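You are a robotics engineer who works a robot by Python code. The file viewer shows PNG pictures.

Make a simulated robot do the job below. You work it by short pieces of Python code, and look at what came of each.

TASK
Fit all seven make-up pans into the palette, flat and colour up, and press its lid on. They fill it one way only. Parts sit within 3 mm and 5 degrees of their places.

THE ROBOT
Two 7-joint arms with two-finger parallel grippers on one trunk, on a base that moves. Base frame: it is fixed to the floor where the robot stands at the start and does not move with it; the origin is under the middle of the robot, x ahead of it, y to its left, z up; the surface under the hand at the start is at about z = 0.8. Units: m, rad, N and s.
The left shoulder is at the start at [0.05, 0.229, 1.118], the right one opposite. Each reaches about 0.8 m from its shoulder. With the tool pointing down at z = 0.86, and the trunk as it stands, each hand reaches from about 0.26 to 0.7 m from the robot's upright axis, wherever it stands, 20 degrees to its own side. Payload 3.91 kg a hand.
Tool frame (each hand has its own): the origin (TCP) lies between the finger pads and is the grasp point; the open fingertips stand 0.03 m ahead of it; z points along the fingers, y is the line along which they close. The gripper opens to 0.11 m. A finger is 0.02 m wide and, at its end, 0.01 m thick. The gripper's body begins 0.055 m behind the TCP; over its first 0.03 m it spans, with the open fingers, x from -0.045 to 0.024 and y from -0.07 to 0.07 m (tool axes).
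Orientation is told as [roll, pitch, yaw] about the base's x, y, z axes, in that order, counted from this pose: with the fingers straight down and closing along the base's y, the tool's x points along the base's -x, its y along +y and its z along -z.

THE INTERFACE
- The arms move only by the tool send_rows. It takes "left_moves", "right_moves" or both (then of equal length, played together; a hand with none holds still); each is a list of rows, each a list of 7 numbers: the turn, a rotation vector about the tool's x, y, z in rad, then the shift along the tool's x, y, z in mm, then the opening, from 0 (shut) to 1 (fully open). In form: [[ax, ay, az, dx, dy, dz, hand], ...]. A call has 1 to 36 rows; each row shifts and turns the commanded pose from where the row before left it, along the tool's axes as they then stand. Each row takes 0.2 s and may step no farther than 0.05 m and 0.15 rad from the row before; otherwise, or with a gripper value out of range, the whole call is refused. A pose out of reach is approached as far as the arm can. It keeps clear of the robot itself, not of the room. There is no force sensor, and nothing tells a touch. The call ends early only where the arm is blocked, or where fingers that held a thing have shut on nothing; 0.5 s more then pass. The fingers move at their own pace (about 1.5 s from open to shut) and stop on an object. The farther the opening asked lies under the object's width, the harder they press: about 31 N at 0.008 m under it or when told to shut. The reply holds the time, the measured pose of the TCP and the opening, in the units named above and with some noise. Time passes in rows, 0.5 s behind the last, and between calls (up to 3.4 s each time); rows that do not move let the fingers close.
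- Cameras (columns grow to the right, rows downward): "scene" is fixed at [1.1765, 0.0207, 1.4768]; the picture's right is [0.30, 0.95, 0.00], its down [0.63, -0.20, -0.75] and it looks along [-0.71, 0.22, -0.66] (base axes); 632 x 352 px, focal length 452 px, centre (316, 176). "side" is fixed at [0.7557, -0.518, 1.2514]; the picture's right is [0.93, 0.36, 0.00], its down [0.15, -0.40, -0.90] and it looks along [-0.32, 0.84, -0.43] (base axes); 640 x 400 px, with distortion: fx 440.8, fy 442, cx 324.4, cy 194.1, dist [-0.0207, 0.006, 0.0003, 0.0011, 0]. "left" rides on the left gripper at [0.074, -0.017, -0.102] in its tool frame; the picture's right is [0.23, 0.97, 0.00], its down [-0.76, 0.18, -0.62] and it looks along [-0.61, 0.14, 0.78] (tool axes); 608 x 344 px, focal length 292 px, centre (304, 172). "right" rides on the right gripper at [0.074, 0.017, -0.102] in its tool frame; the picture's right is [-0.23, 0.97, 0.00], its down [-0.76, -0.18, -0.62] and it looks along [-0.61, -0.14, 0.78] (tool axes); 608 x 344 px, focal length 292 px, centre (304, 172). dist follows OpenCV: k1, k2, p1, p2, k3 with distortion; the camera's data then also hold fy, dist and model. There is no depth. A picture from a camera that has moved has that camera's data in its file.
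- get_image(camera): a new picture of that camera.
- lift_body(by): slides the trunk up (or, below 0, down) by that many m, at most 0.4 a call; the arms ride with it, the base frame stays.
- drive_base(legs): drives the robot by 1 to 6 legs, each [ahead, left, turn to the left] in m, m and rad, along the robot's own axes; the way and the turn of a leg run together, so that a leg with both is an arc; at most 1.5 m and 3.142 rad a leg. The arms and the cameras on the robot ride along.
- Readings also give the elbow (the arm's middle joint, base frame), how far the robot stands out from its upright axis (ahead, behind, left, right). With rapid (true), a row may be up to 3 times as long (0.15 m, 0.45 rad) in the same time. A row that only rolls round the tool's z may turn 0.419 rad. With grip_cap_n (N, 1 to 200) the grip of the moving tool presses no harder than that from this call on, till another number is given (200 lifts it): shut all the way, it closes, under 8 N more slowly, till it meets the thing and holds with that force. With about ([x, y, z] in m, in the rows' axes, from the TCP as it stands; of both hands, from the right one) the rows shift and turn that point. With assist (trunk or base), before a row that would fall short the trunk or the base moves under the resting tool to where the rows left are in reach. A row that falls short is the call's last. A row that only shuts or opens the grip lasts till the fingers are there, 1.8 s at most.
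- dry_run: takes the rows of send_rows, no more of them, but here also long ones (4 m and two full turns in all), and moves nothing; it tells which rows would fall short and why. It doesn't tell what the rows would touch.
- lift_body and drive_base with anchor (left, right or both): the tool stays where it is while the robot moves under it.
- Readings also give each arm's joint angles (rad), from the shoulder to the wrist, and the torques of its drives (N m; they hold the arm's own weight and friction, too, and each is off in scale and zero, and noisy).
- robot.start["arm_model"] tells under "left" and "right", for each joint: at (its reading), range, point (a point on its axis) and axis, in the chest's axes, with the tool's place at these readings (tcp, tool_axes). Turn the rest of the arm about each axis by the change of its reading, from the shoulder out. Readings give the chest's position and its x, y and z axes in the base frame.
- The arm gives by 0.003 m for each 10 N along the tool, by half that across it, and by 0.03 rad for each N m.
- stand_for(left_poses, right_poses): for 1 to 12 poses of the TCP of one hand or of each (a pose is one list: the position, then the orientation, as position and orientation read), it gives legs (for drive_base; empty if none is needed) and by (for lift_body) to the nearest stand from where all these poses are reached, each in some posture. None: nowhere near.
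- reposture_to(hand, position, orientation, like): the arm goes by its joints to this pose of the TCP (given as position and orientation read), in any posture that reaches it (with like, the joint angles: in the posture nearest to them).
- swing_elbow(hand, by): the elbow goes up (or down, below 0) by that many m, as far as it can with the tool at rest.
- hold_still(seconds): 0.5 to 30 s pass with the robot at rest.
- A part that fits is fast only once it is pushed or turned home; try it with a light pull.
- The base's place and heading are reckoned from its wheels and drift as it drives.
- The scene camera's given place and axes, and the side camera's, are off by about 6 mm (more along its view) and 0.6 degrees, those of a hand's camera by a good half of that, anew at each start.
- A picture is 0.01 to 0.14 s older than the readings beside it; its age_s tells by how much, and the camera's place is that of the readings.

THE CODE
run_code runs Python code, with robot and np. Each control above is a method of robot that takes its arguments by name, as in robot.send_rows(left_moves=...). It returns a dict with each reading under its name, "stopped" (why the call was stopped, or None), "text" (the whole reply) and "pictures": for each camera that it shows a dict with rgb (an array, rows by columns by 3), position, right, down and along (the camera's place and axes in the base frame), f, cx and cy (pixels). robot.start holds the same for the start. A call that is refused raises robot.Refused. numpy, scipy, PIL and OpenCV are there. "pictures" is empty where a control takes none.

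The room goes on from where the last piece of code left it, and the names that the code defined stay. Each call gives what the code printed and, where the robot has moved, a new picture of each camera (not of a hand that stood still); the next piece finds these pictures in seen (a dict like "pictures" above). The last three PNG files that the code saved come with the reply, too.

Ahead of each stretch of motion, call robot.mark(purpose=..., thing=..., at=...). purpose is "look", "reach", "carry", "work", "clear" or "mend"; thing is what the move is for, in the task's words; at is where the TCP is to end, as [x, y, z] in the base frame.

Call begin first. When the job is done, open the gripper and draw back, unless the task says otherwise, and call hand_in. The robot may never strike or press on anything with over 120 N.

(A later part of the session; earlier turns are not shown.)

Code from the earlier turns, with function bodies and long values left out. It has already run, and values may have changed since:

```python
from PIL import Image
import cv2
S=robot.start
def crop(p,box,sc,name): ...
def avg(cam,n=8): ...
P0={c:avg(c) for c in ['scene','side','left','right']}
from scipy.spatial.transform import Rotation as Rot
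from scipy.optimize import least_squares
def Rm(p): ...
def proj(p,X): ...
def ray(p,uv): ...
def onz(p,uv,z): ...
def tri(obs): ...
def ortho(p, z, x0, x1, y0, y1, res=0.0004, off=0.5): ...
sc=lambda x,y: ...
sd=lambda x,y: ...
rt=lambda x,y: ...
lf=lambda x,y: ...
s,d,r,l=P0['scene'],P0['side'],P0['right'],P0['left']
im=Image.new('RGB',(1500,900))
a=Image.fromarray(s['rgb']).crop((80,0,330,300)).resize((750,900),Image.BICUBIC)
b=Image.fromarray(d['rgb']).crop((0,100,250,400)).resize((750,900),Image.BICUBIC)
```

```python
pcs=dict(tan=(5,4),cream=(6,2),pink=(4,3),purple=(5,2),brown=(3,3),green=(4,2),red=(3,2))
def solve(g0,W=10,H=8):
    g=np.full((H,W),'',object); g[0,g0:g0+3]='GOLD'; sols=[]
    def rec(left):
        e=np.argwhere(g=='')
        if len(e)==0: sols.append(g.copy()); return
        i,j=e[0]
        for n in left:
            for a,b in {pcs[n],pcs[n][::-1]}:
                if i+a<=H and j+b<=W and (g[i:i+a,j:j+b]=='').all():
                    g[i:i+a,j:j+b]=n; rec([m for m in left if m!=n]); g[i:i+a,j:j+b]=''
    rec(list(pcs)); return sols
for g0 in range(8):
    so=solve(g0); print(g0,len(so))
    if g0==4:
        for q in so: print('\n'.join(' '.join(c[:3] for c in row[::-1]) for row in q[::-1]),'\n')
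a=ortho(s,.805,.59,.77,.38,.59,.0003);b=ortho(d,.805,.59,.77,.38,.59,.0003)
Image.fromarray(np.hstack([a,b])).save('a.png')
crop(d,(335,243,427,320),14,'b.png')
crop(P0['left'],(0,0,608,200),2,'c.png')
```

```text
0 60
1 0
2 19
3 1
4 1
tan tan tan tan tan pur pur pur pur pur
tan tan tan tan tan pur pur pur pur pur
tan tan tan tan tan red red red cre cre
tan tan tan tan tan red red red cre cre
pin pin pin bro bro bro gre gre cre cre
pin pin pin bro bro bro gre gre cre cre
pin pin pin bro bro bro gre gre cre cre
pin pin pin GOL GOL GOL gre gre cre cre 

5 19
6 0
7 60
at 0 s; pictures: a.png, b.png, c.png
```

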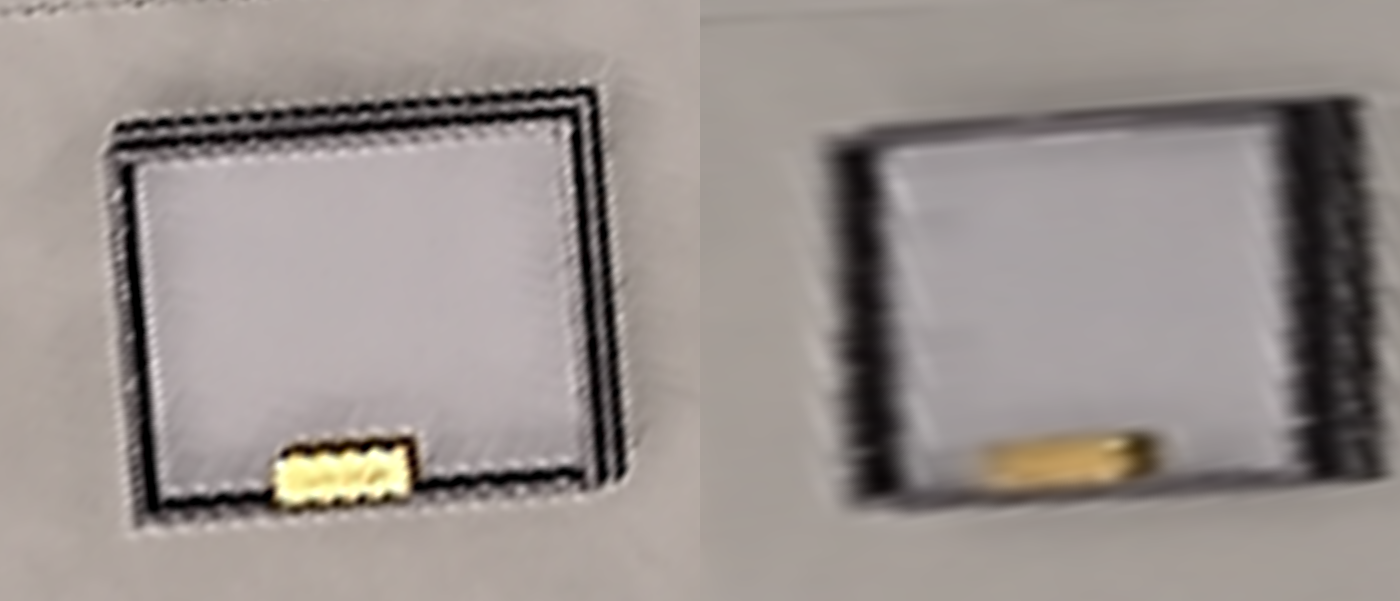

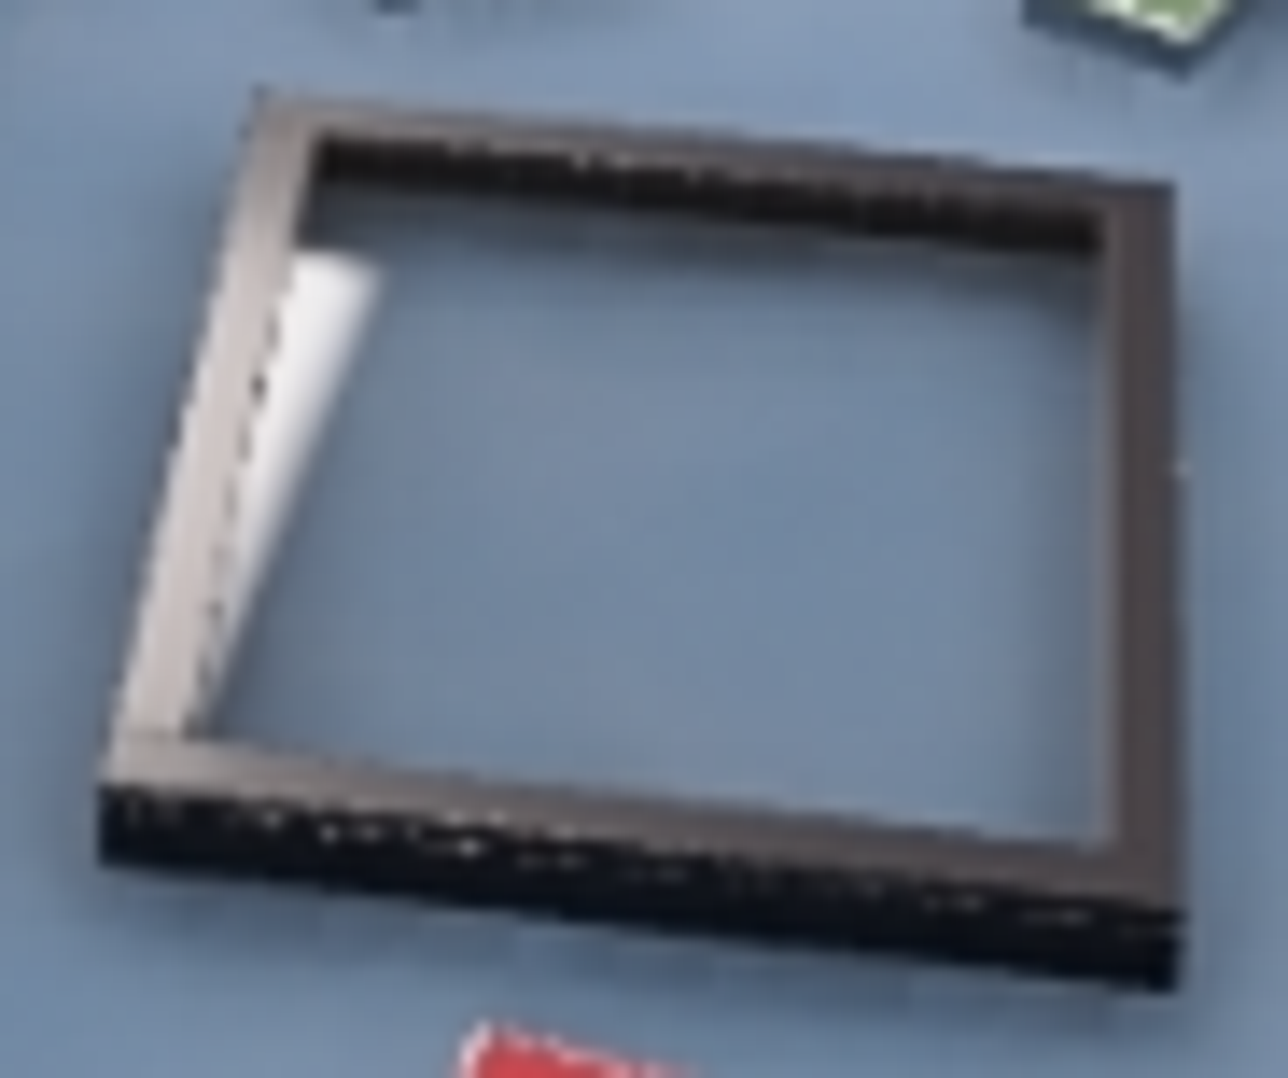

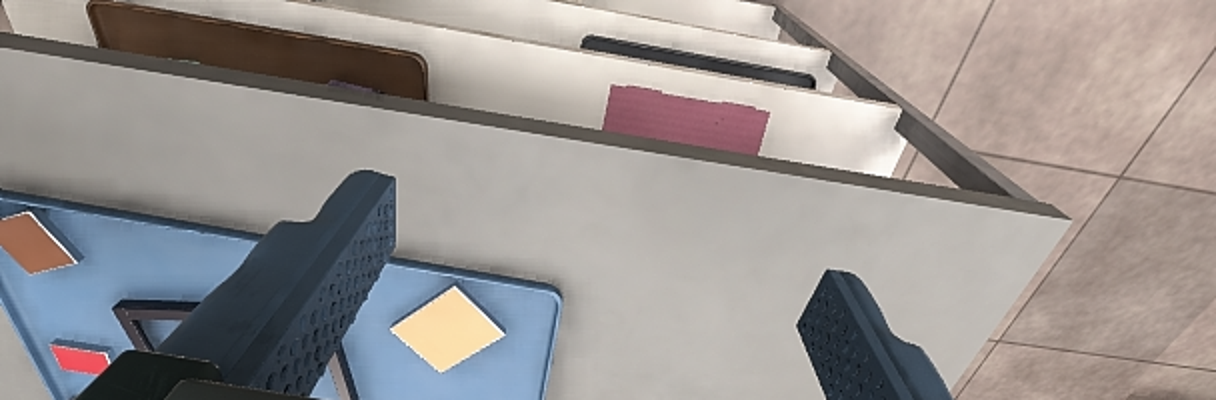

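```python
for y in (.1,.13,.16):
    dd=ray(d,(216,330)); t=(y-d['position'][1])/dd[1]; print(d['position']+t*dd)
print(tri([(s,(80+480/3,370/3)),(d,((1160-750)/3,100+448/3))]))
print('table corners',tri([(s,(106,221)),(d,(181,380)),(r,(162,30))]), tri([(s,(447,133)),(d,(344,161)),(l,(535,109))]))
def o2w(px,py): return np.array([.80-py*.00033,.33-px*.00033])
raw=dict(tan=[(180,755),(310,608),(427,710),(292,855)],green=[(205,352),(357,388),(335,465),(183,428)],cream=[(245,213),(483,195),(490,272),(252,293)],
purple=[(548,110),(730,180),(702,252),(520,185)],pink=[(995,245),(1140,198),(1177,305),(1033,355)],red=[(1038,418),(1158,418),(1158,497),(1038,497)],brown=[(1027,738),(1130,686),(1180,786),(1080,838)])
pan0={}
for n,c in raw.items():
    c=np.array([o2w(*q) for q in c]); e=c[1]-c[0]+c[2]-c[3]; a=np.arctan2(e[1],e[0])
    pan0[n]=[*c.mean(0),a]; print(n,c.mean(0),np.degrees(a),np.linalg.norm(e)/2)
pp=[[*pan0[n][:2],.832,0,0,0] for n in pan0]
pl=[[.705,.52,.832,0,0,0],[.715,.45,.832,0,0,0],[.65,.53,.88,0,0,0]]
print('L all',robot.stand_for(left_poses=pp+pl))
print('R all',robot.stand_for(right_poses=pp+pl))
print('L pal',robot.stand_for(left_poses=pl))
```

```text
[0.2629 0.1    0.5609]
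[0.239  0.13   0.5274]
[0.215  0.16   0.4939]
(array([0.0418, 0.1354, 0.6985]), [array([-0. , -0.5]), array([0.3, 0.5])])
table corners (array([ 0.4414, -0.2043,  0.7939]), [array([-1. , -1.3]), array([1.4, 1.6]), array([ 1.3, -0.7])]) (array([0.3842, 0.6163, 0.7927]), [array([-0.2,  0.9]), array([-0.3, -0.5]), array([0.7, 0.3])])
tan [0.5584 0.2303] -42.22481851341341 0.06506295432118038
green [0.6653 0.2409] -103.50286139465707 0.05158592467912151
cream [0.7197 0.2087] -85.31606026379491 0.07880317775952946
purple [0.74   0.1237] -110.62501392477735 0.06417312229430636
pink [ 0.709  -0.0285] -71.44618043577805 0.05029929671476531
red [ 0.649  -0.0323] -90.0 0.03959999999999997
brown [ 0.5485 -0.0344] -62.87324349035547 0.03763483260225827
L all {'stopped': None, 'text': 'legs: [[0.075, 0.15, 0.0], [0.0, 0.0, -1.047]]\nby: 0.0', 'legs': [[0.075, 0.15, 0.0], [0.0, 0.0, -1.047]], 'by': 0.0, 'pictures': {}}
R all {'stopped': None, 'text': 'legs: [[0.075, 0.3, 0.0], [0.0, 0.0, 1.047]]\nby: 0.0', 'legs': [[0.075, 0.3, 0.0], [0.0, 0.0, 1.047]], 'by': 0.0, 'pictures': {}}
L pal {'stopped': None, 'text': 'legs: [[0.075, 0.225, 0.0], [0.0, 0.0, -0.524]]\nby: -0.1', 'legs': [[0.075, 0.225, 0.0], [0.0, 0.0, -0.524]], 'by': -0.1, 'pictures': {}}
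at 0 s; pictures: scene, side
```

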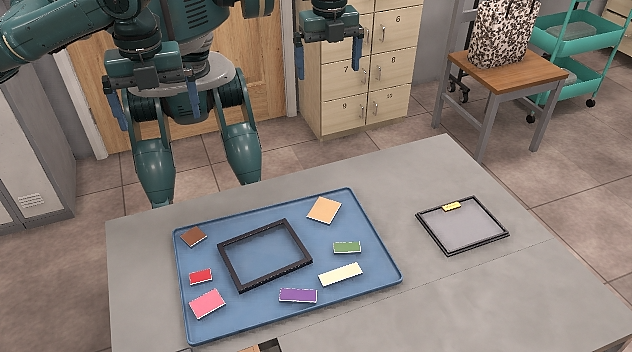

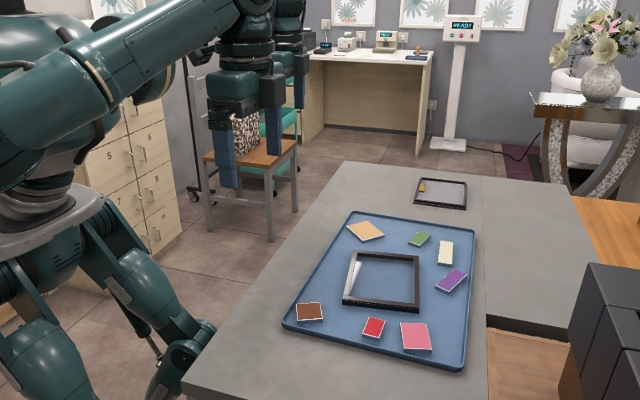

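```python
AM=S['arm_model']
R0=np.diag([-1.,1,-1])
def Rz(a): return Rot.from_euler('z',a).as_matrix()
def Rtool(o): return Rot.from_euler('xyz',o).as_matrix()@R0
def fk(q,h='left',jac=False):
    m=AM[h]; R=np.eye(3); t=np.zeros(3); ax=[];pt=[]
    for i in range(7):
        a=np.array(m['axis'][i]);a=a/np.linalg.norm(a);p=np.array(m['point'][i])
        ax.append(R@a);pt.append(R@p+t)
        Ri=cv2.Rodrigues(a*(q[i]-m['at'][i]))[0]
        t=R@(p-Ri@p)+t; R=R@Ri
    P=R@np.array(m['tcp'])+t; Rt=R@np.array(m['tool_axes']).T
    if jac: 
        ax=np.array(ax);pt=np.array(pt)
        return P,Rt,np.vstack([np.cross(ax,P-pt).T,ax.T]),pt
    return P,Rt
def ik(P,R,q0,h='left',it=60):
    rg=np.array(AM[h]['range']); q=np.array(q0,float); mid=rg.mean(1); hw=(rg[:,1]-rg[:,0])/2
    for k in range(it):
        p,r_,J,pt=fk(q,h,True); e=np.r_[P-p,.3*Rot.from_matrix(R@r_.T).as_rotvec()]; J=J.copy();J[3:]*=.3
        Ji=J.T@np.linalg.inv(J@J.T+1e-4*np.eye(6)); g=-((q-mid)/hw)**5*.3
        dq=Ji@e+(np.eye(7)-Ji@J)@g*(k<it-10); q=np.clip(q+dq*min(1,.3/np.abs(dq).max()),rg[:,0],rg[:,1])
    return q,np.linalg.norm(e),np.min(np.minimum(q-rg[:,0],rg[:,1]-q)),pt[3]
cells=dict(tan=(5,10,4,8),purple=(0,5,6,8),red=(2,5,4,6),cream=(0,2,0,6),green=(2,4,0,4),brown=(4,7,1,4),pink=(7,10,0,4))
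def slot(n,pal=(.676,.482,np.radians(4)),c=.013):
    a,b,e,f=cells[n]; v=np.array([((e+f)/2-4)*c,((a+b)/2-5)*c,0]); return (Rz(pal[2])@v)[:2]+pal[:2]
plan=[('tan',48,4),('cream',-85,4),('purple',-21,4),('red',-90,-86),('green',76,4),('brown',27,4),('pink',-71,4)]
poses=[]
for n,a,b in plan: poses+=[(n,[*pan0[n][:2],.83],a),(n+'>',[*slot(n),.835],b)]
poses+=[('lid',[.579,.076,.835],-79),('lid>',[.622,.478,.84],-86)]
for base in [(.12,.02,0),(.09,.08,-30),(.08,.12,-45),(.08,.16,-60)]:
    B=Rz(np.radians(base[2])); ch=np.array([base[0],base[1],1.119]); q=AM['left']['at']; print(base,'knee',(B@[.24,.18,0]+ch)[:2])
    for n,P,a in poses:
        q,e,mg,el=ik(B.T@(np.array(P)-ch),B.T@Rtool([0,0,np.radians(a)]),q); print('  ',n,np.round(q,2),round(e,4),round(mg,2),np.round(B@el+ch,2))
```

```text
(0.12, 0.02, 0) knee [0.36 0.2 ]
   tan [-1.15  2.54  0.66  1.84  1.79 -0.87  1.84] 0.0008 0.0 [0.42 0.41 1.21]
   tan> [-1.15  2.5   0.41  0.7   2.56 -1.11 -0.21] 0.1539 0.0 [0.41 0.43 1.2 ]
   cream [-1.15  2.57  0.77  1.14  2.15 -1.02 -0.94] 0.1883 0.0 [0.42 0.41 1.21]
   cream> [-1.15  2.47  0.47  1.14  2.31 -0.96  0.15] 0.0505 0.0 [0.4  0.43 1.2 ]
   purple [-1.15  2.57  0.87  1.1   2.1  -1.04  0.32] 0.2727 0.0 [0.42 0.4  1.22]
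   purple> [-1.15  2.57  0.45  0.79  2.51 -1.08 -0.06] 0.143 0.0 [0.42 0.41 1.21]
   red [-1.15  2.57  1.03  1.43  1.87 -1.02 -0.33] 0.3308 0.0 [0.42 0.4  1.22]
   red> [-1.15  2.51  0.44  0.92  2.45 -1.03 -1.6 ] 0.1013 0.0 [0.41 0.43 1.21]
   green [-1.15  2.57  0.7   1.36  2.07 -0.95  1.95] 0.0961 0.0 [0.42 0.41 1.21]
   green> [-1.15  2.41  0.45  1.17  2.28 -0.96  0.11] 0.0359 0.0 [0.39 0.45 1.2 ]
   brown [-1.15  2.57  1.06  1.74  1.72 -1.01  2.02] 0.2803 0.0 [0.42 0.4  1.22]
   brown> [-1.15  2.4   0.42  1.05  2.36 -0.99 -0.01] 0.0549 0.0 [0.39 0.45 1.2 ]
   pink [-1.15  2.57  1.01  1.24  1.96 -1.03 -0.17] 0.3725 0.0 [0.42 0.4  1.22]
   pink> [-1.15  2.36  0.4   0.98  2.4  -1.01 -0.12] 0.0619 0.0 [0.38 0.46 1.19]
   lid [-1.15  2.57  0.95  1.7   1.79 -0.99 -0.12] 0.1692 0.0 [0.42 0.4  1.22]
   lid> [-1.15  2.27  0.48  1.27  2.14 -0.98 -1.43] 0.0 0.01 [0.37 0.48 1.19]
(0.09, 0.08, -30) knee [0.3878 0.1159]
   tan [-0.68  1.98  0.13  2.14  1.54 -0.91  2.12] 0.0 0.37 [0.47 0.45 1.2 ]
   tan> [ 0.18  1.62 -0.59  1.17  1.79 -1.21  0.13] 0.0 0.79 [0.42 0.51 1.13]
   cream [ 1.11  1.11 -1.24  1.44  1.39 -1.46 -0.65] 0.0 0.55 [0.51 0.42 1.06]
   cream> [ 0.75  1.66 -1.13  1.55  1.65 -1.2   0.48] 0.0 0.81 [0.4  0.52 1.13]
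   purple [ 1.27  0.87 -1.41  1.25  1.41 -1.45  0.53] 0.0 0.56 [0.54 0.34 1.06]
   purple> [ 0.91  1.51 -1.17  1.25  1.62 -1.31  0.32] 0.0 0.7 [0.43 0.5  1.1 ]
   red [ 1.35  0.57 -1.54  1.34  1.41 -1.45 -0.26] 0.0 0.56 [0.55 0.25 1.06]
   red> [ 0.91  1.61 -1.25  1.36  1.67 -1.24 -1.24] 0.0 0.77 [0.41 0.52 1.12]
   green [ 1.    1.31 -1.2   1.72  1.4  -1.41  2.25] 0.0 0.6 [0.47 0.46 1.07]
   green> [ 0.74  1.74 -1.19  1.56  1.71 -1.14  0.42] 0.0 0.83 [0.39 0.53 1.15]
   brown [ 1.33  0.61 -1.56  1.72  1.35 -1.47  2.12] 0.0 0.54 [0.55 0.26 1.05]
   brown> [ 0.9   1.74 -1.34  1.47  1.73 -1.16  0.3 ] 0.0 0.83 [0.38 0.53 1.14]
   pink [ 1.34  0.48 -1.47  1.04  1.4  -1.46 -0.16] 0.0 0.55 [0.55 0.22 1.06]
   pink> [ 0.87  1.78 -1.37  1.4   1.81 -1.12  0.18] 0.0 0.79 [0.37 0.54 1.15]
   lid [ 1.29  0.96 -1.52  1.9   1.36 -1.45  0.09] 0.0 0.56 [0.53 0.37 1.07]
   lid> [ 0.88  1.84 -1.36  1.64  1.73 -1.1  -1.2 ] 0.0 0.72 [0.36 0.54 1.16]
(0.08, 0.12, -45) knee [0.377  0.0776]
   tan [ 0.3   1.85 -0.87  2.25  1.43 -0.97  2.19] 0.0 0.26 [0.48 0.47 1.19]
   tan> [ 1.01  1.93 -1.65  1.3   1.96 -1.06  0.12] 0.0 0.64 [0.43 0.51 1.17]
   cream [ 0.92  1.45 -1.16  1.59  1.49 -1.33 -0.56] 0.0 0.67 [0.53 0.43 1.09]
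   cream> [ 0.85  1.98 -1.49  1.66  1.83 -0.97  0.47] 0.0 0.58 [0.43 0.51 1.19]
   purple [ 1.11  1.2  -1.26  1.42  1.43 -1.43  0.62] 0.0 0.58 [0.56 0.36 1.07]
   purple> [ 0.89  1.86 -1.47  1.39  1.89 -1.07  0.31] 0.0 0.71 [0.45 0.5  1.16]
   red [ 1.29  0.87 -1.47  1.49  1.4  -1.44 -0.16] 0.0 0.56 [0.58 0.26 1.06]
   red> [ 0.99  1.94 -1.58  1.49  1.85 -1.05 -1.25] 0.0 0.62 [0.43 0.51 1.17]
   green [ 0.74  1.65 -1.11  1.84  1.53 -1.2   2.33] 0.0 0.67 [0.5  0.46 1.13]
   green> [ 0.9   2.04 -1.57  1.67  1.85 -0.95  0.4 ] 0.0 0.53 [0.41 0.52 1.2 ]
   brown [ 1.24  0.88 -1.47  1.83  1.33 -1.48  2.21] 0.0 0.53 [0.58 0.26 1.05]
   brown> [ 1.03  2.05 -1.66  1.58  1.85 -1.    0.29] 0.0 0.52 [0.4  0.52 1.18]
   pink [ 1.3   0.81 -1.44  1.23  1.42 -1.45 -0.04] 0.0 0.56 [0.58 0.24 1.06]
   pink> [ 1.11  2.09 -1.75  1.51  1.88 -1.02  0.16] 0.0 0.48 [0.39 0.53 1.18]
   lid [ 1.12  1.24 -1.37  2.02  1.34 -1.43  0.18] 0.0 0.5 [0.56 0.37 1.07]
   lid> [ 0.98  2.14 -1.66  1.74  1.83 -0.94 -1.22] 0.0 0.42 [0.38 0.53 1.2 ]
(0.08, 0.16, -60) knee [0.3559 0.0422]
   tan [ 0.59  2.09 -1.36  2.35  1.41 -0.78  2.26] 0.0 0.17 [0.51 0.43 1.24]
   tan> [ 1.34  2.27 -1.91  1.37  1.84 -1.11  0.13] 0.0 0.29 [0.43 0.51 1.15]
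   cream [ 0.85  1.8  -1.33  1.72  1.67 -1.09 -0.52] 0.0 0.76 [0.55 0.42 1.16]
   cream> [ 0.99  2.26 -1.8   1.74  1.9  -0.86  0.42] 0.0 0.3 [0.44 0.49 1.22]
   purple [ 0.76  1.55 -1.06  1.57  1.55 -1.27  0.7 ] 0.0 0.73 [0.58 0.36 1.11]
   purple> [ 1.18  2.17 -1.83  1.47  1.89 -1.03  0.3 ] 0.0 0.39 [0.46 0.49 1.18]
   red [ 1.17  1.18 -1.36  1.64  1.41 -1.42 -0.07] 0.0 0.59 [0.61 0.26 1.07]
   red> [ 1.17  2.25 -1.85  1.56  1.87 -0.99 -1.27] 0.0 0.31 [0.44 0.5  1.18]
   green [ 0.59  1.99 -1.28  1.95  1.71 -0.86  2.34] 0.0 0.56 [0.53 0.42 1.21]
   green> [ 1.    2.32 -1.85  1.74  1.92 -0.84  0.34] 0.0 0.25 [0.43 0.5  1.22]
   brown [ 1.05  1.15 -1.27  1.95  1.31 -1.48  2.3 ] 0.0 0.53 [0.61 0.26 1.05]
   brown> [ 1.1   2.34 -1.9   1.64  1.92 -0.91  0.23] 0.0 0.22 [0.42 0.51 1.2 ]
   pink [ 1.16  1.15 -1.32  1.4   1.43 -1.43  0.05] 0.0 0.58 [0.61 0.25 1.07]
   pink> [ 1.18  2.39 -1.95  1.56  1.93 -0.95  0.11] 0.0 0.18 [0.4  0.52 1.19]
   lid [ 0.78  1.55 -1.11  2.13  1.38 -1.31  0.28] 0.0 0.38 [0.58 0.37 1.11]
   lid> [ 0.96  2.4  -1.91  1.79  1.98 -0.78 -1.32] 0.0 0.16 [0.41 0.5  1.24]
at 0 s; pictures: none, as the robot has not moved
```

```python
th=np.radians(-35); V=np.array([[np.sin(th),-(1-np.cos(th))],[1-np.cos(th),np.sin(th)]])/th
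al=np.linalg.solve(V,[.065,.09]); print(al)
robot.mark(purpose='reach',thing='make-up pans',at=[.531,.132,1.037])
rr=robot.drive_base(legs=[[float(al[0]),float(al[1]),float(th)]]); print(rr['text'])
```

```text
[0.0355 0.107 ]
t: 2.3
left_position: [0.5328, 0.1384, 1.0373]
left_orientation: [0.0, 0.0, -0.607]
left_gripper_width: 0.1103
left_joint angles: [-0.365, 2.115, 0.522, 2.11, 2.058, -1.396, 0.737]
left_joint torques: [8.19, 6.21, 4.8, -2.68, -0.01, -0.02, 0.0]
left_elbow: [0.4473, 0.4222, 1.2697]
right_position: [0.428, -0.2104, 1.0617]
right_orientation: [0.0, 0.0, -0.606]
right_gripper_width: 0.1099
right_joint angles: [1.614, 0.271, -1.197, 1.463, -1.571, 1.958, -1.941]
right_joint torques: [13.84, -0.45, 7.32, -1.28, 0.07, 0.21, -0.12]
right_elbow: [0.1883, -0.3485, 1.1398]
trunk travel left (down, up): [-0.338, 0.165]
robot x, y, heading: [0.0666, 0.0958, -0.608]
stands out: [0.518, 0.295, 0.563, 0.363]
chest position: [0.0656, 0.0944, 1.1177]
chest axes: [[0.8217, -0.57, -0.0002], [0.57, 0.8217, 0.0], [0.0001, -0.0001, 1.0]]
at 2 s; pictures: scene, right, left, side
```

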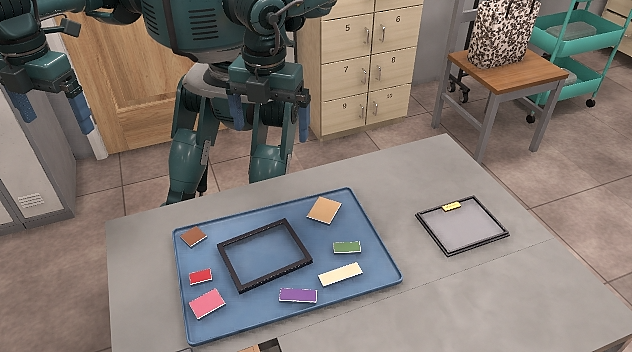

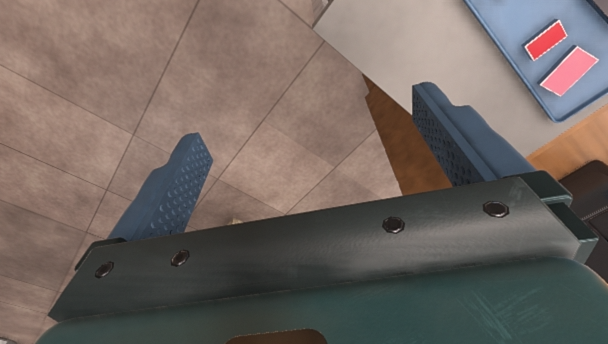

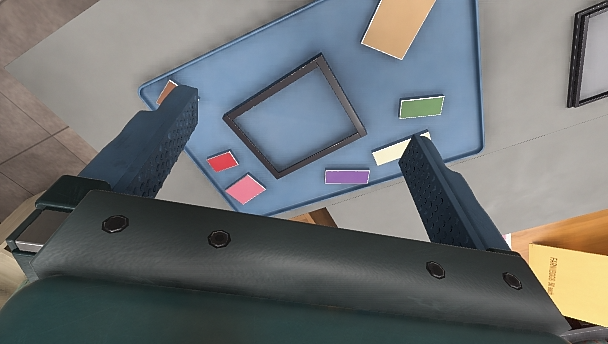

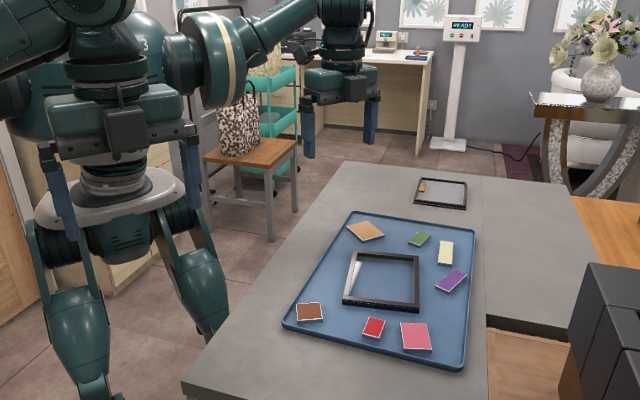

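```python
LOG=[]
def snap(name,rd,n=4):
    p=avg('left',n); p['name']=name
    p['P']=np.array(rd['left_position']);p['o']=np.array(rd['left_orientation']);p['q']=np.array(rd['left_joint angles']);p['w']=rd['left_gripper_width']
    p['chest']=np.array(rd['chest position']); p['cax']=np.array(rd['chest axes']); p['CP']=CP['P'].copy(); p['CR']=CP['R'].copy()
    V_[name]=p; return p
V_={}
CP=dict(P=np.array(rr['left_position']),R=Rtool(rr['left_orientation']),w=1.0)
p=snap('v0',rr)
print(rr['left_position'],rr['left_orientation'],rr['left_joint angles'])
for pp_,rd in ((p,rr),(P0['left'],S)):
    R=Rtool(rd['left_orientation']); print(R.T@(pp_['position']-rd['left_position']),'\n',Rm(pp_)@R)
Image.fromarray(ortho(p,.805,.49,.80,-.10,.33,.00033)).save('a.png')
from scipy.interpolate import PchipInterpolator
def mkrows(wps,w=None,vmax=.035,amax=.11,nmin=1,corner=.03):
    # wps: list of (P,R); rounded corners, eased speed
    Ps=[CP['P']]+[np.array(a,float) for a,b in wps]; Rs=[CP['R']]+[b for a,b in wps]
    rv=[np.zeros(3)]
    for i in range(1,len(Rs)): rv.append(Rot.from_matrix(Rs[i]@Rs[0].T).as_rotvec())
    K=np.hstack([Ps,rv]); 
    pts=[K[0]]
    for i in range(1,len(K)-1):
        l0=np.linalg.norm(K[i,:3]-K[i-1,:3]);l1=np.linalg.norm(K[i+1,:3]-K[i,:3])
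        A=K[i]+(K[i-1]-K[i])*min(.5,corner/max(l0,1e-6));B=K[i]+(K[i+1]-K[i])*min(.5,corner/max(l1,1e-6))
        for t in np.linspace(0,1,12): pts.append((1-t)**2*A+2*t*(1-t)*K[i]+t*t*B)
    pts.append(K[-1]); pts=np.array(pts); dl=np.diff(pts,axis=0)
    c=np.r_[0,np.cumsum(np.maximum(np.linalg.norm(dl[:,:3],axis=1)/vmax,np.linalg.norm(dl[:,3:],axis=1)/amax)+1e-9)]
    n=max(nmin,1)
    while True:
        k=np.arange(n); v=np.minimum(1,np.minimum(k+.7,n-k-.3)/3.2)
        if v.sum()>=c[-1]: break
        n+=1
    ss=np.cumsum(v)/v.sum()*c[-1]
    Q=np.stack([np.interp(ss,c,pts[:,j]) for j in range(6)],1)
    rows=[];P=CP['P'];R=CP['R']
    for i,qq in enumerate(Q):
        Rn=Rot.from_rotvec(qq[3:]).as_matrix()@Rs[0]
        ww=CP['w'] if w is None else (w(i,n,qq[:3]) if callable(w) else w)
        rows.append([*map(float,Rot.from_matrix(R.T@Rn).as_rotvec()),*map(float,R.T@(qq[:3]-P)*1000),float(ww)]); P=qq[:3];R=Rn
    return rows
def send(rows,**kw):
    rd=robot.send_rows(left_moves=rows,**kw)
    for x in rows:
        CP['P']=CP['P']+CP['R']@np.array(x[3:6])/1000; CP['R']=CP['R']@Rot.from_rotvec(x[:3]).as_matrix(); CP['w']=x[6]
    LOG.append(({k:v for k,v in rd.items() if k!='pictures'},CP['P'].copy(),CP['R'].copy()))
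    print('t',rd['t'],'stopped',rd['stopped'],'cmd',CP['P'],Rot.from_matrix(CP['R']@R0).as_euler('xyz'),'\n  meas',rd['left_position'],rd['left_orientation'],'w',rd['left_gripper_width'],'\n  q',rd['left_joint angles'],'tq',rd['left_joint torques'],'chest',rd['chest position'])
    return rd
Y=lambda a:Rtool([0,0,np.radians(a)])
rows=mkrows([([.5584,.2303,.88],Y(-42.2))],w=.60); print(len(rows)); print(robot.dry_run(left_moves=rows)['text'])
```

```text
[0.5328, 0.1384, 1.0373] [0.0, 0.0, -0.607] [-0.365, 2.115, 0.522, 2.11, 2.058, -1.396, 0.737]
[ 0.0736 -0.0164 -0.1014] 
 [[ 0.2271  0.9739  0.0001]
 [-0.7613  0.1776 -0.6236]
 [-0.6073  0.1416  0.7817]]
[ 0.0728 -0.0162 -0.1026] 
 [[ 0.229   0.9734  0.0023]
 [-0.7618  0.1807 -0.6221]
 [-0.606   0.1407  0.7829]]
9
every row is in reach
at 2 s; pictures: scene, side, a.png
```

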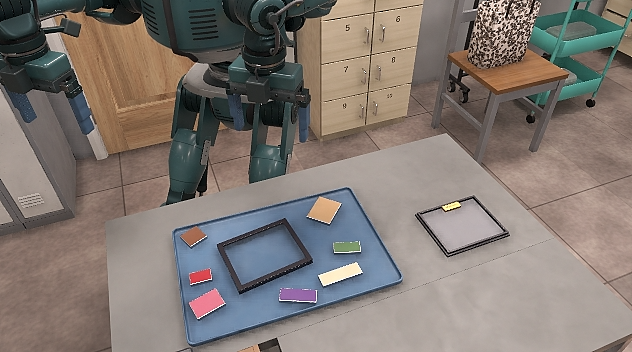

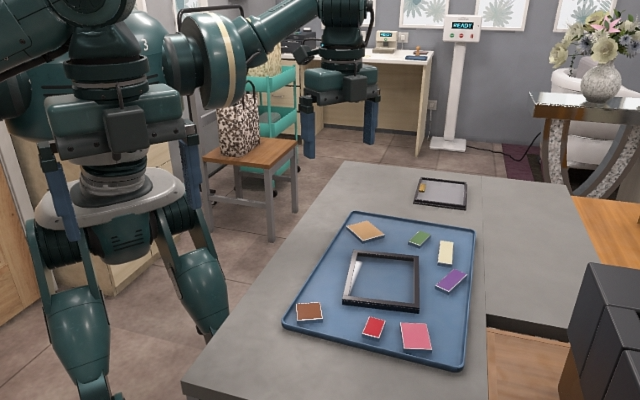

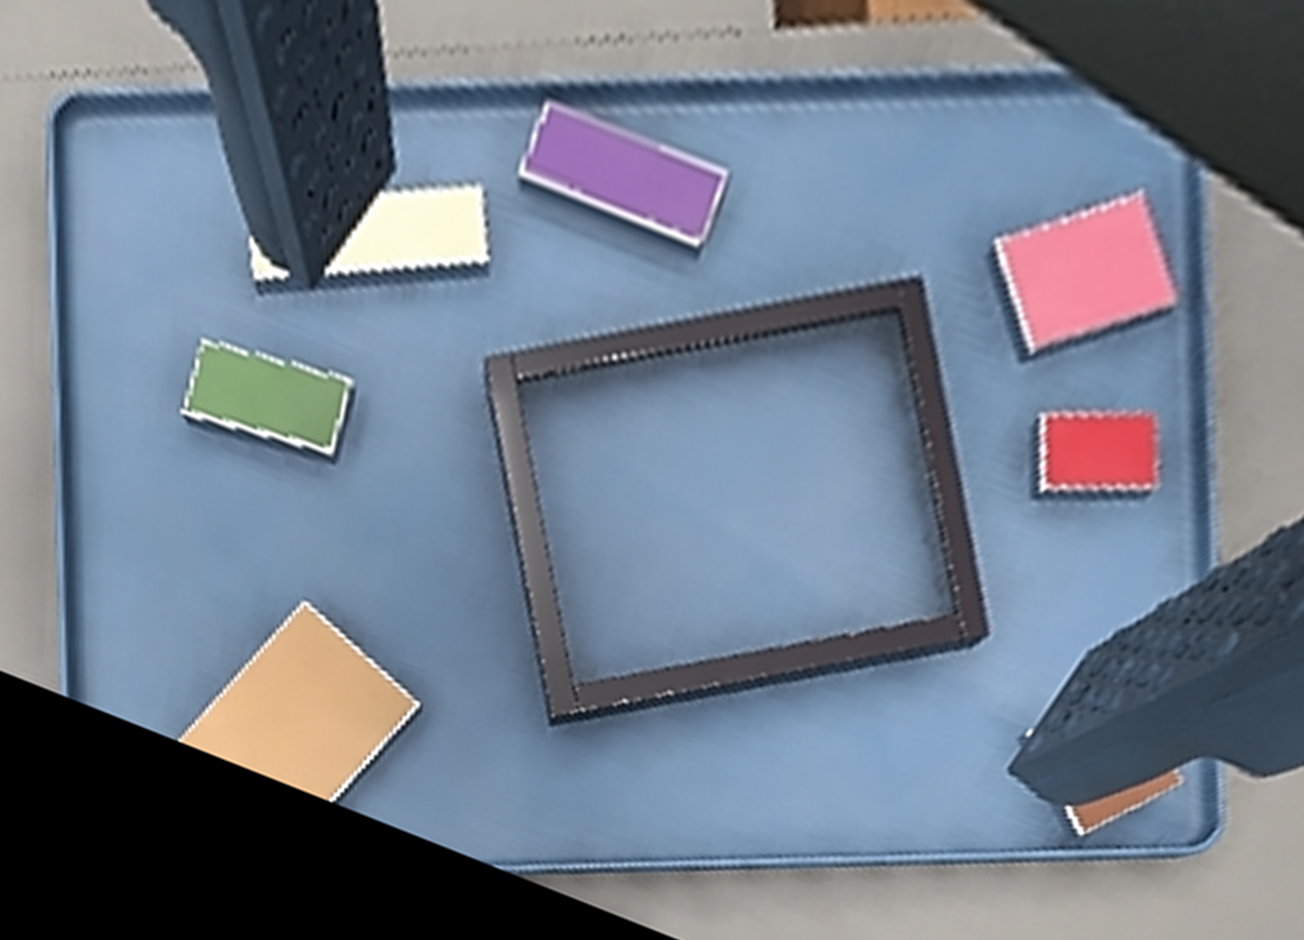

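```python
robot.mark(purpose='reach',thing='tan make-up pan',at=[.560,.231,.832])
rd=send(mkrows([([.560,.231,.872],Y(-42.2))],w=.60)); p=snap('tan_h',rd)
for pp_ in (rd['pictures']['left'],p): print(pp_['position'],pp_['right'],pp_['along'],pp_['age_s'])
crop(p,(140,20,480,240),4,'a.png')
```

```text
t 4.5 stopped None cmd [0.56  0.231 0.872] [ 0.      0.     -0.7365] 
  meas [0.5603, 0.2325, 0.8722] [-0.001, 0.0, -0.738] w 0.0664 
  q [-0.304, 1.555, 0.11, 2.136, 1.456, -1.415, 0.44] tq [5.29, 9.79, 5.11, 0.77, 0.1, 0.04, 0.04] chest [0.0659, 0.0937, 1.1186]
Traceback (most recent call last):
  File "code10", line 4, in <module>
    for pp_ in (rd['pictures']['left'],p): print(pp_['position'],pp_['right'],pp_['along'],pp_['age_s'])
                ~~~~~~~~~~~~~~^^^^^^^^
KeyError: 'left'
at 4 s; pictures: scene, left, side
```

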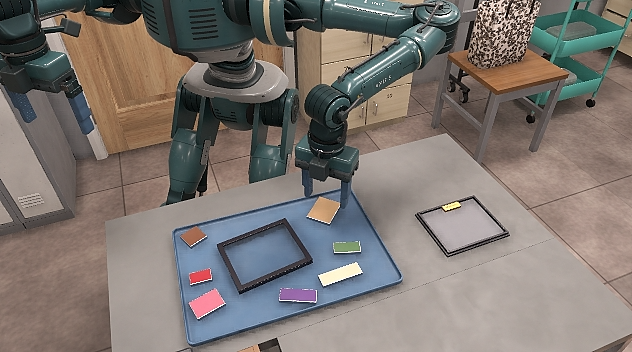

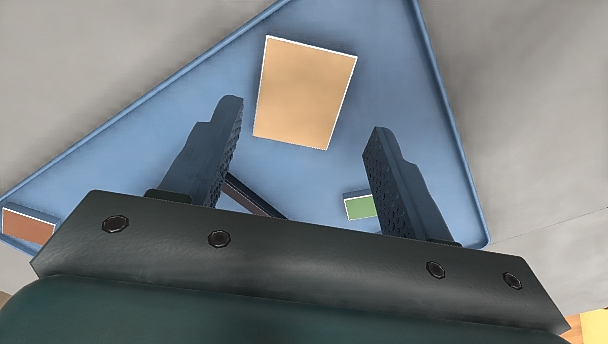

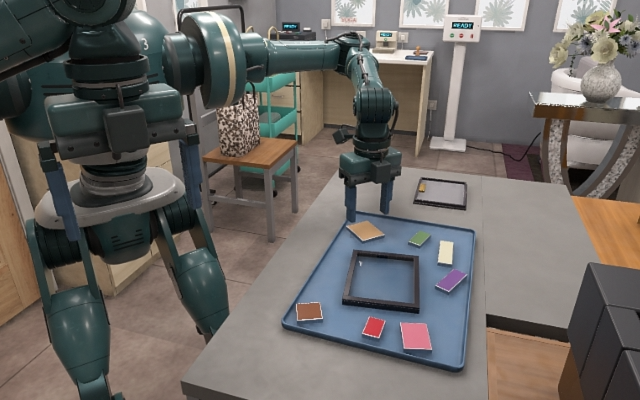

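```python
p=V_['tan_h']
for pp_ in (seen['left'],p):
    print(pp_['position'],pp_['right'],pp_['along'],pp_['age_s'])
R=CP['R']; print(R.T@(p['position']-CP['P']),'\n',Rm(p)@R)
for n,v in V_.items():
    P,R=fk(v['q']); P=v['cax'].T@P+v['chest']; R=v['cax'].T@R; print(n,P,v['P'],Rot.from_matrix(R@R0).as_euler('xyz'))
def gcrop(p,box,sc,name=None,step=10,gain=1,pts=None,lines=None):
    from PIL import ImageDraw
    a=np.clip(255*(p['rgb']/255.)**(1/gain),0,255).astype(np.uint8)
    im=Image.fromarray(a).crop(box); im=im.resize((im.width*sc,im.height*sc),Image.BICUBIC); dr=ImageDraw.Draw(im)
    for x in range(-(-box[0]//step)*step,box[2],step): dr.line([((x-box[0])*sc,0),((x-box[0])*sc,8)],fill='red'); dr.text(((x-box[0])*sc+2,8),str(x),fill='red')
    for y in range(-(-box[1]//step)*step,box[3],step): dr.line([(0,(y-box[1])*sc),(8,(y-box[1])*sc)],fill='red'); dr.text((10,(y-box[1])*sc-4),str(y),fill='red')
    T=lambda q:((q[0]-box[0])*sc,(q[1]-box[1])*sc)
    if pts is not None:
        for q in pts: x,y=T(q); dr.ellipse([x-1,y-1,x+1,y+1],fill='red')
    if lines is not None:
        for L in lines: dr.line([T(q) for q in L],fill='lime')
    if name: im.save(name)
    return im
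def hcat(ims,name):
    o=Image.new('RGB',(sum(i.width for i in ims),max(i.height for i in ims)));x=0
    for i in ims: o.paste(i,(x,0));x+=i.width
    o.save(name)
hcat([gcrop(p,(205,85,255,145),14,gain=1.6),gcrop(p,(355,115,405,175),14,gain=1.6)],'a.png')
hcat([gcrop(P0['left'],(160,75,210,135),14,gain=1.6),gcrop(P0['left'],(390,125,440,185),14,gain=1.6)],'b.png')
gcrop(p,(230,20,390,165),7,'c.png')
F1={c:avg(c,4) for c in ['scene','side']}
```

```text
[0.4945 0.2694 0.9741] [ 0.4877  0.873  -0.0016] [ 0.5421 -0.3042 -0.7833] 0.106
[0.4945 0.2694 0.9741] [ 0.4877  0.873  -0.0016] [ 0.5421 -0.3042 -0.7833] 0.106
[ 0.0743 -0.0156 -0.1021] 
 [[ 0.2252  0.9743  0.0016]
 [-0.763   0.1773 -0.6216]
 [-0.6059  0.1388  0.7833]]
v0 [0.533  0.1384 1.037 ] [0.5328 0.1384 1.0373] [-0.0017 -0.0011 -0.6046]
tan_h [0.5605 0.2314 0.8713] [0.5603 0.2325 0.8722] [-0.0028  0.0008 -0.7375]
at 4 s; pictures: a.png, b.png, c.png
```

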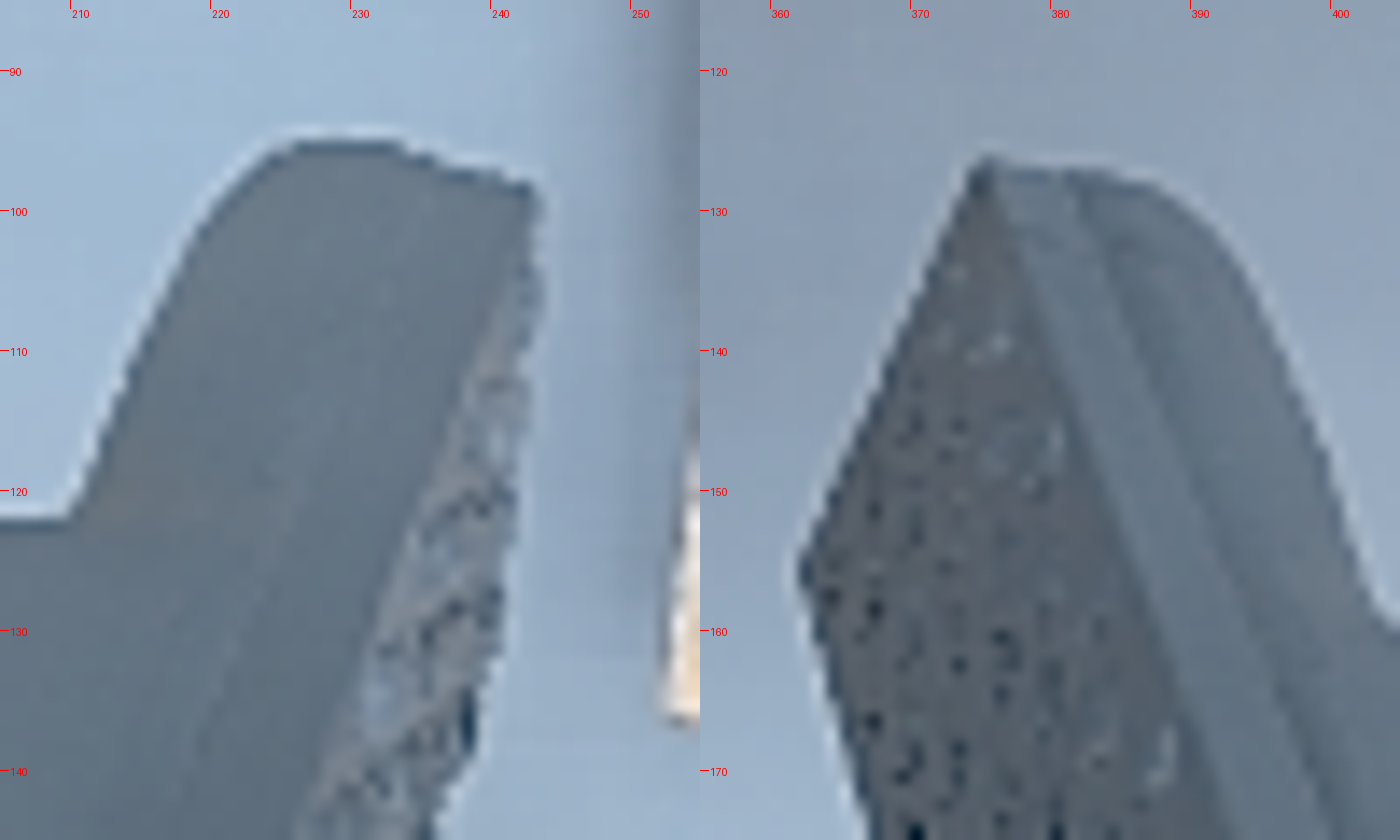

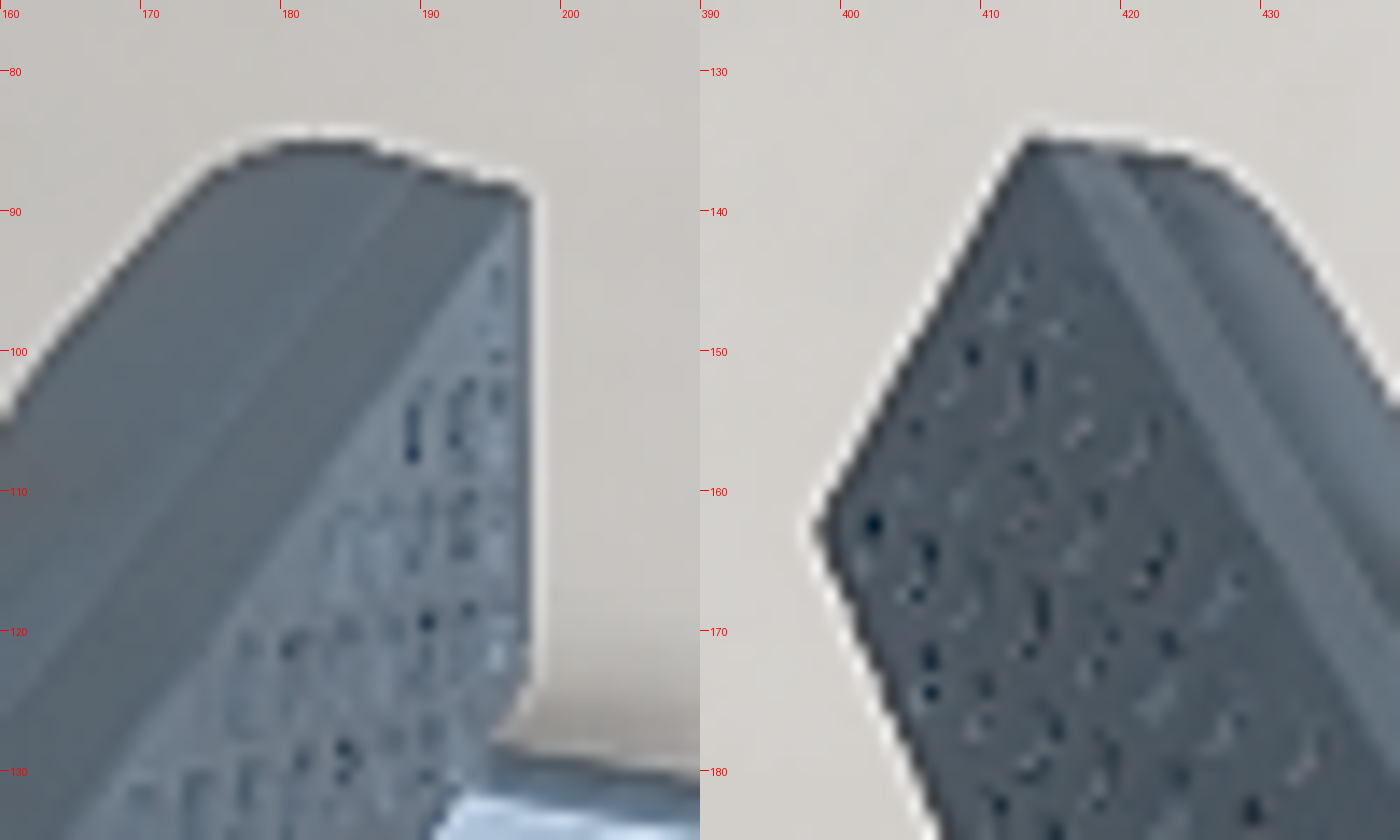

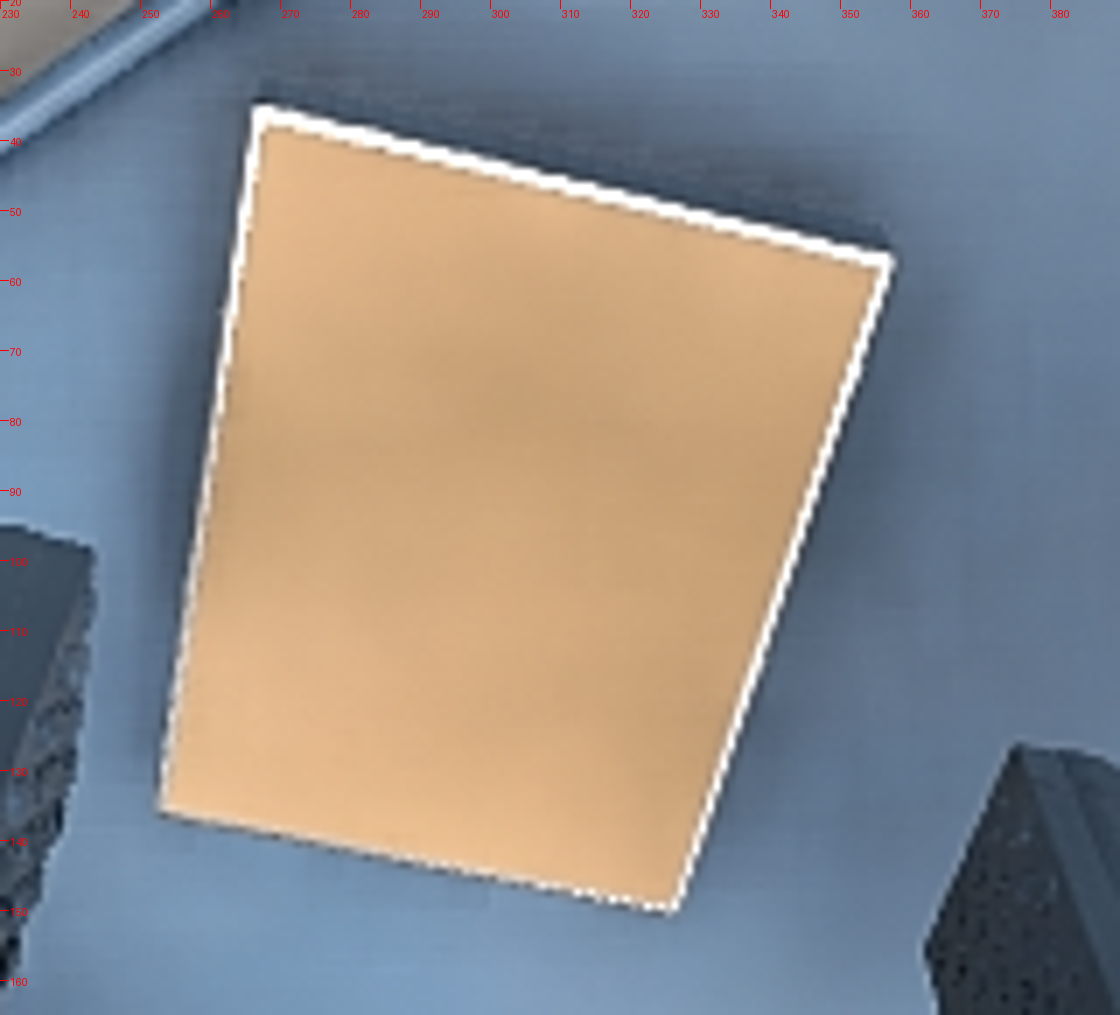

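```python
from scipy.ndimage import map_coordinates, gaussian_filter1d
NP=np.array([.0737,-.0168,-.1020]); NR=np.array([[.2272,.9738,0],[-.7620,.1778,-.6227],[-.6064,.1415,.7825]]); u_,_,v_=np.linalg.svd(NR); NR=u_@v_
FF=292.1
def toolpose(v):
    R1=Rtool(v['o']); R2=Rm(v).T@NR; R=Rot.from_matrix(np.array([R1,R2])).mean().as_matrix()
    return (v['P']+v['position']-R2@NP)/2,R
def pt(Xt,he):
    c=(np.asarray(Xt)-NP-he[:3])@(cv2.Rodrigues(np.array(he[3:6],float))[0]@NR).T
    return np.stack([304+FF*c[...,0]/c[...,2],172+FF*c[...,1]/c[...,2]],-1)
FO=[(.1103,-1,1,198.0,88.7),(.1103,-1,-1,198.0,123.0),(.1103,1,1,413.3,134.3),(.1103,1,-1,397.8,162.3),(.0662,-1,1,243.6,98.3),(.0662,-1,-1,240.5,130.7),(.0662,1,1,375.0,126.0),(.0662,1,-1,361.6,155.5)]
FX=np.array([[sx*.01,sy*(w-.0002)/2,.03] for w,sy,sx,_,_ in FO]); FU=np.array([f[3:] for f in FO])
o=least_squares(lambda h:np.r_[((pt(FX,h)-FU)/.3).ravel(),h[:3]/.003,h[3:]/.006],np.zeros(6),x_scale=1e-3); HE=o.x
print(HE,'\n',pt(FX,HE)-FU,np.sqrt(np.diag(np.linalg.inv(o.jac.T@o.jac))))
def cam(v,P=None,R=None,he=None):
    he=HE if he is None else he
    if P is None: P,R=v.get('TP') or toolpose(v)
    M=cv2.Rodrigues(np.array(he[3:6],float))[0]@NR@R.T
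    return dict(rgb=v['rgb'],position=P+R@(NP+he[:3]),right=M[0],down=M[1],along=M[2],f=FF,cx=304.,cy=172.)
def edgepts(img,A,B,sign,hw=3,thr=12,m0=2,m1=2,step=1.):
    # normal n = left of A->B in the picture; sign=+1: gets brighter along n
    A=np.array(A,float);B=np.array(B,float);L=np.linalg.norm(B-A)
    if L<m0+m1+2 or L>2000: return np.zeros((0,2))
    t=(B-A)/L;n=np.array([t[1],-t[0]]); ss=np.arange(m0,L-m1,step); oo=np.arange(-hw-1,hw+1.01,.1)
    G=A+ss[:,None,None]*t+oo[None,:,None]*n
    ok=(G[...,0].min(1)>1)&(G[...,1].min(1)>1)&(G[...,0].max(1)<img.shape[1]-1)&(G[...,1].max(1)<img.shape[0]-1)
    pr=map_coordinates(img,[G[...,1]-.5,G[...,0]-.5],order=1,mode='nearest')
    g=gaussian_filter1d(pr,4,axis=1,order=1)*10*sign; g=g[:,10:-10]; k=g.argmax(1)
    ok&=(g.max(1)>thr)&(k>0)&(k<g.shape[1]-1)
    return (A+ss[:,None]*t+oo[10:-10][k][:,None]*n)[ok]
def handmask(w):
    m=np.zeros((344,608),np.uint8)
    cv2.fillPoly(m,[np.array([(0,300),(28,262),(88,188),(150,192),(540,252),(575,330),(575,344),(0,344)],np.int32)],1)
    for sy in(-1,1):
        for (x,y1,z0,z1) in((.0102,.0105,.0,.0302),(.0115,.017,-.05,.006),(.017,.022,-.07,-.04)):
            X=np.array([[a*x,sy*(w/2+b),c] for a in(-1,1) for b in(0,y1) for c in(z0,z1)])
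            cv2.fillConvexPoly(m,cv2.convexHull(np.round(pt(X,HE)-.5).astype(np.int32)),1)
    return cv2.dilate(m,np.ones((7,7),np.uint8))
def rect(x,y,a,L,W,z):
    c,s_=np.cos(a),np.sin(a); q=np.array([[1,1],[-1,1],[-1,-1],[1,-1]])*[L/2,W/2]
    return np.c_[x+c*q[:,0]-s_*q[:,1],y+s_*q[:,0]+c*q[:,1],np.full(4,z)]
c_=cam(V_['tan_h'])
for z in(.803,.805,.807):
    X=onz(c_,np.array([(266,34.7),(357.7,56.5),(326.5,150.3),(252.3,135.7)]),z); print(z,X.mean(0),np.linalg.norm(X-np.roll(X,1,0),axis=1))
im=V_['tan_h']['rgb'].copy(); im[handmask(.0662)>0,0]+=70; im2=V_['v0']['rgb'].copy(); im2[handmask(.11)>0,0]+=70; Image.fromarray(np.vstack([im,im2])).save('a.png')
```

```text
[ 0.0037 -0.0008  0.0015  0.0212  0.0117  0.0047] 
 [[-0.2609 -1.1014]
 [-0.1113  0.7724]
 [ 0.6835 -0.6135]
 [-0.0945  0.8241]
 [ 1.0832 -0.6962]
 [ 0.4919  1.5611]
 [-0.9033 -0.8145]
 [-0.9954  0.3175]] [0.0007 0.0007 0.0004 0.0049 0.0043 0.0015]
0.803 [0.5606 0.2271 0.803 ] [0.0665 0.0524 0.0668 0.0528]
0.805 [0.5597 0.2276 0.805 ] [0.0657 0.0517 0.066  0.0522]
0.807 [0.5589 0.2281 0.807 ] [0.0649 0.0511 0.0652 0.0515]
at 4 s; pictures: a.png
```

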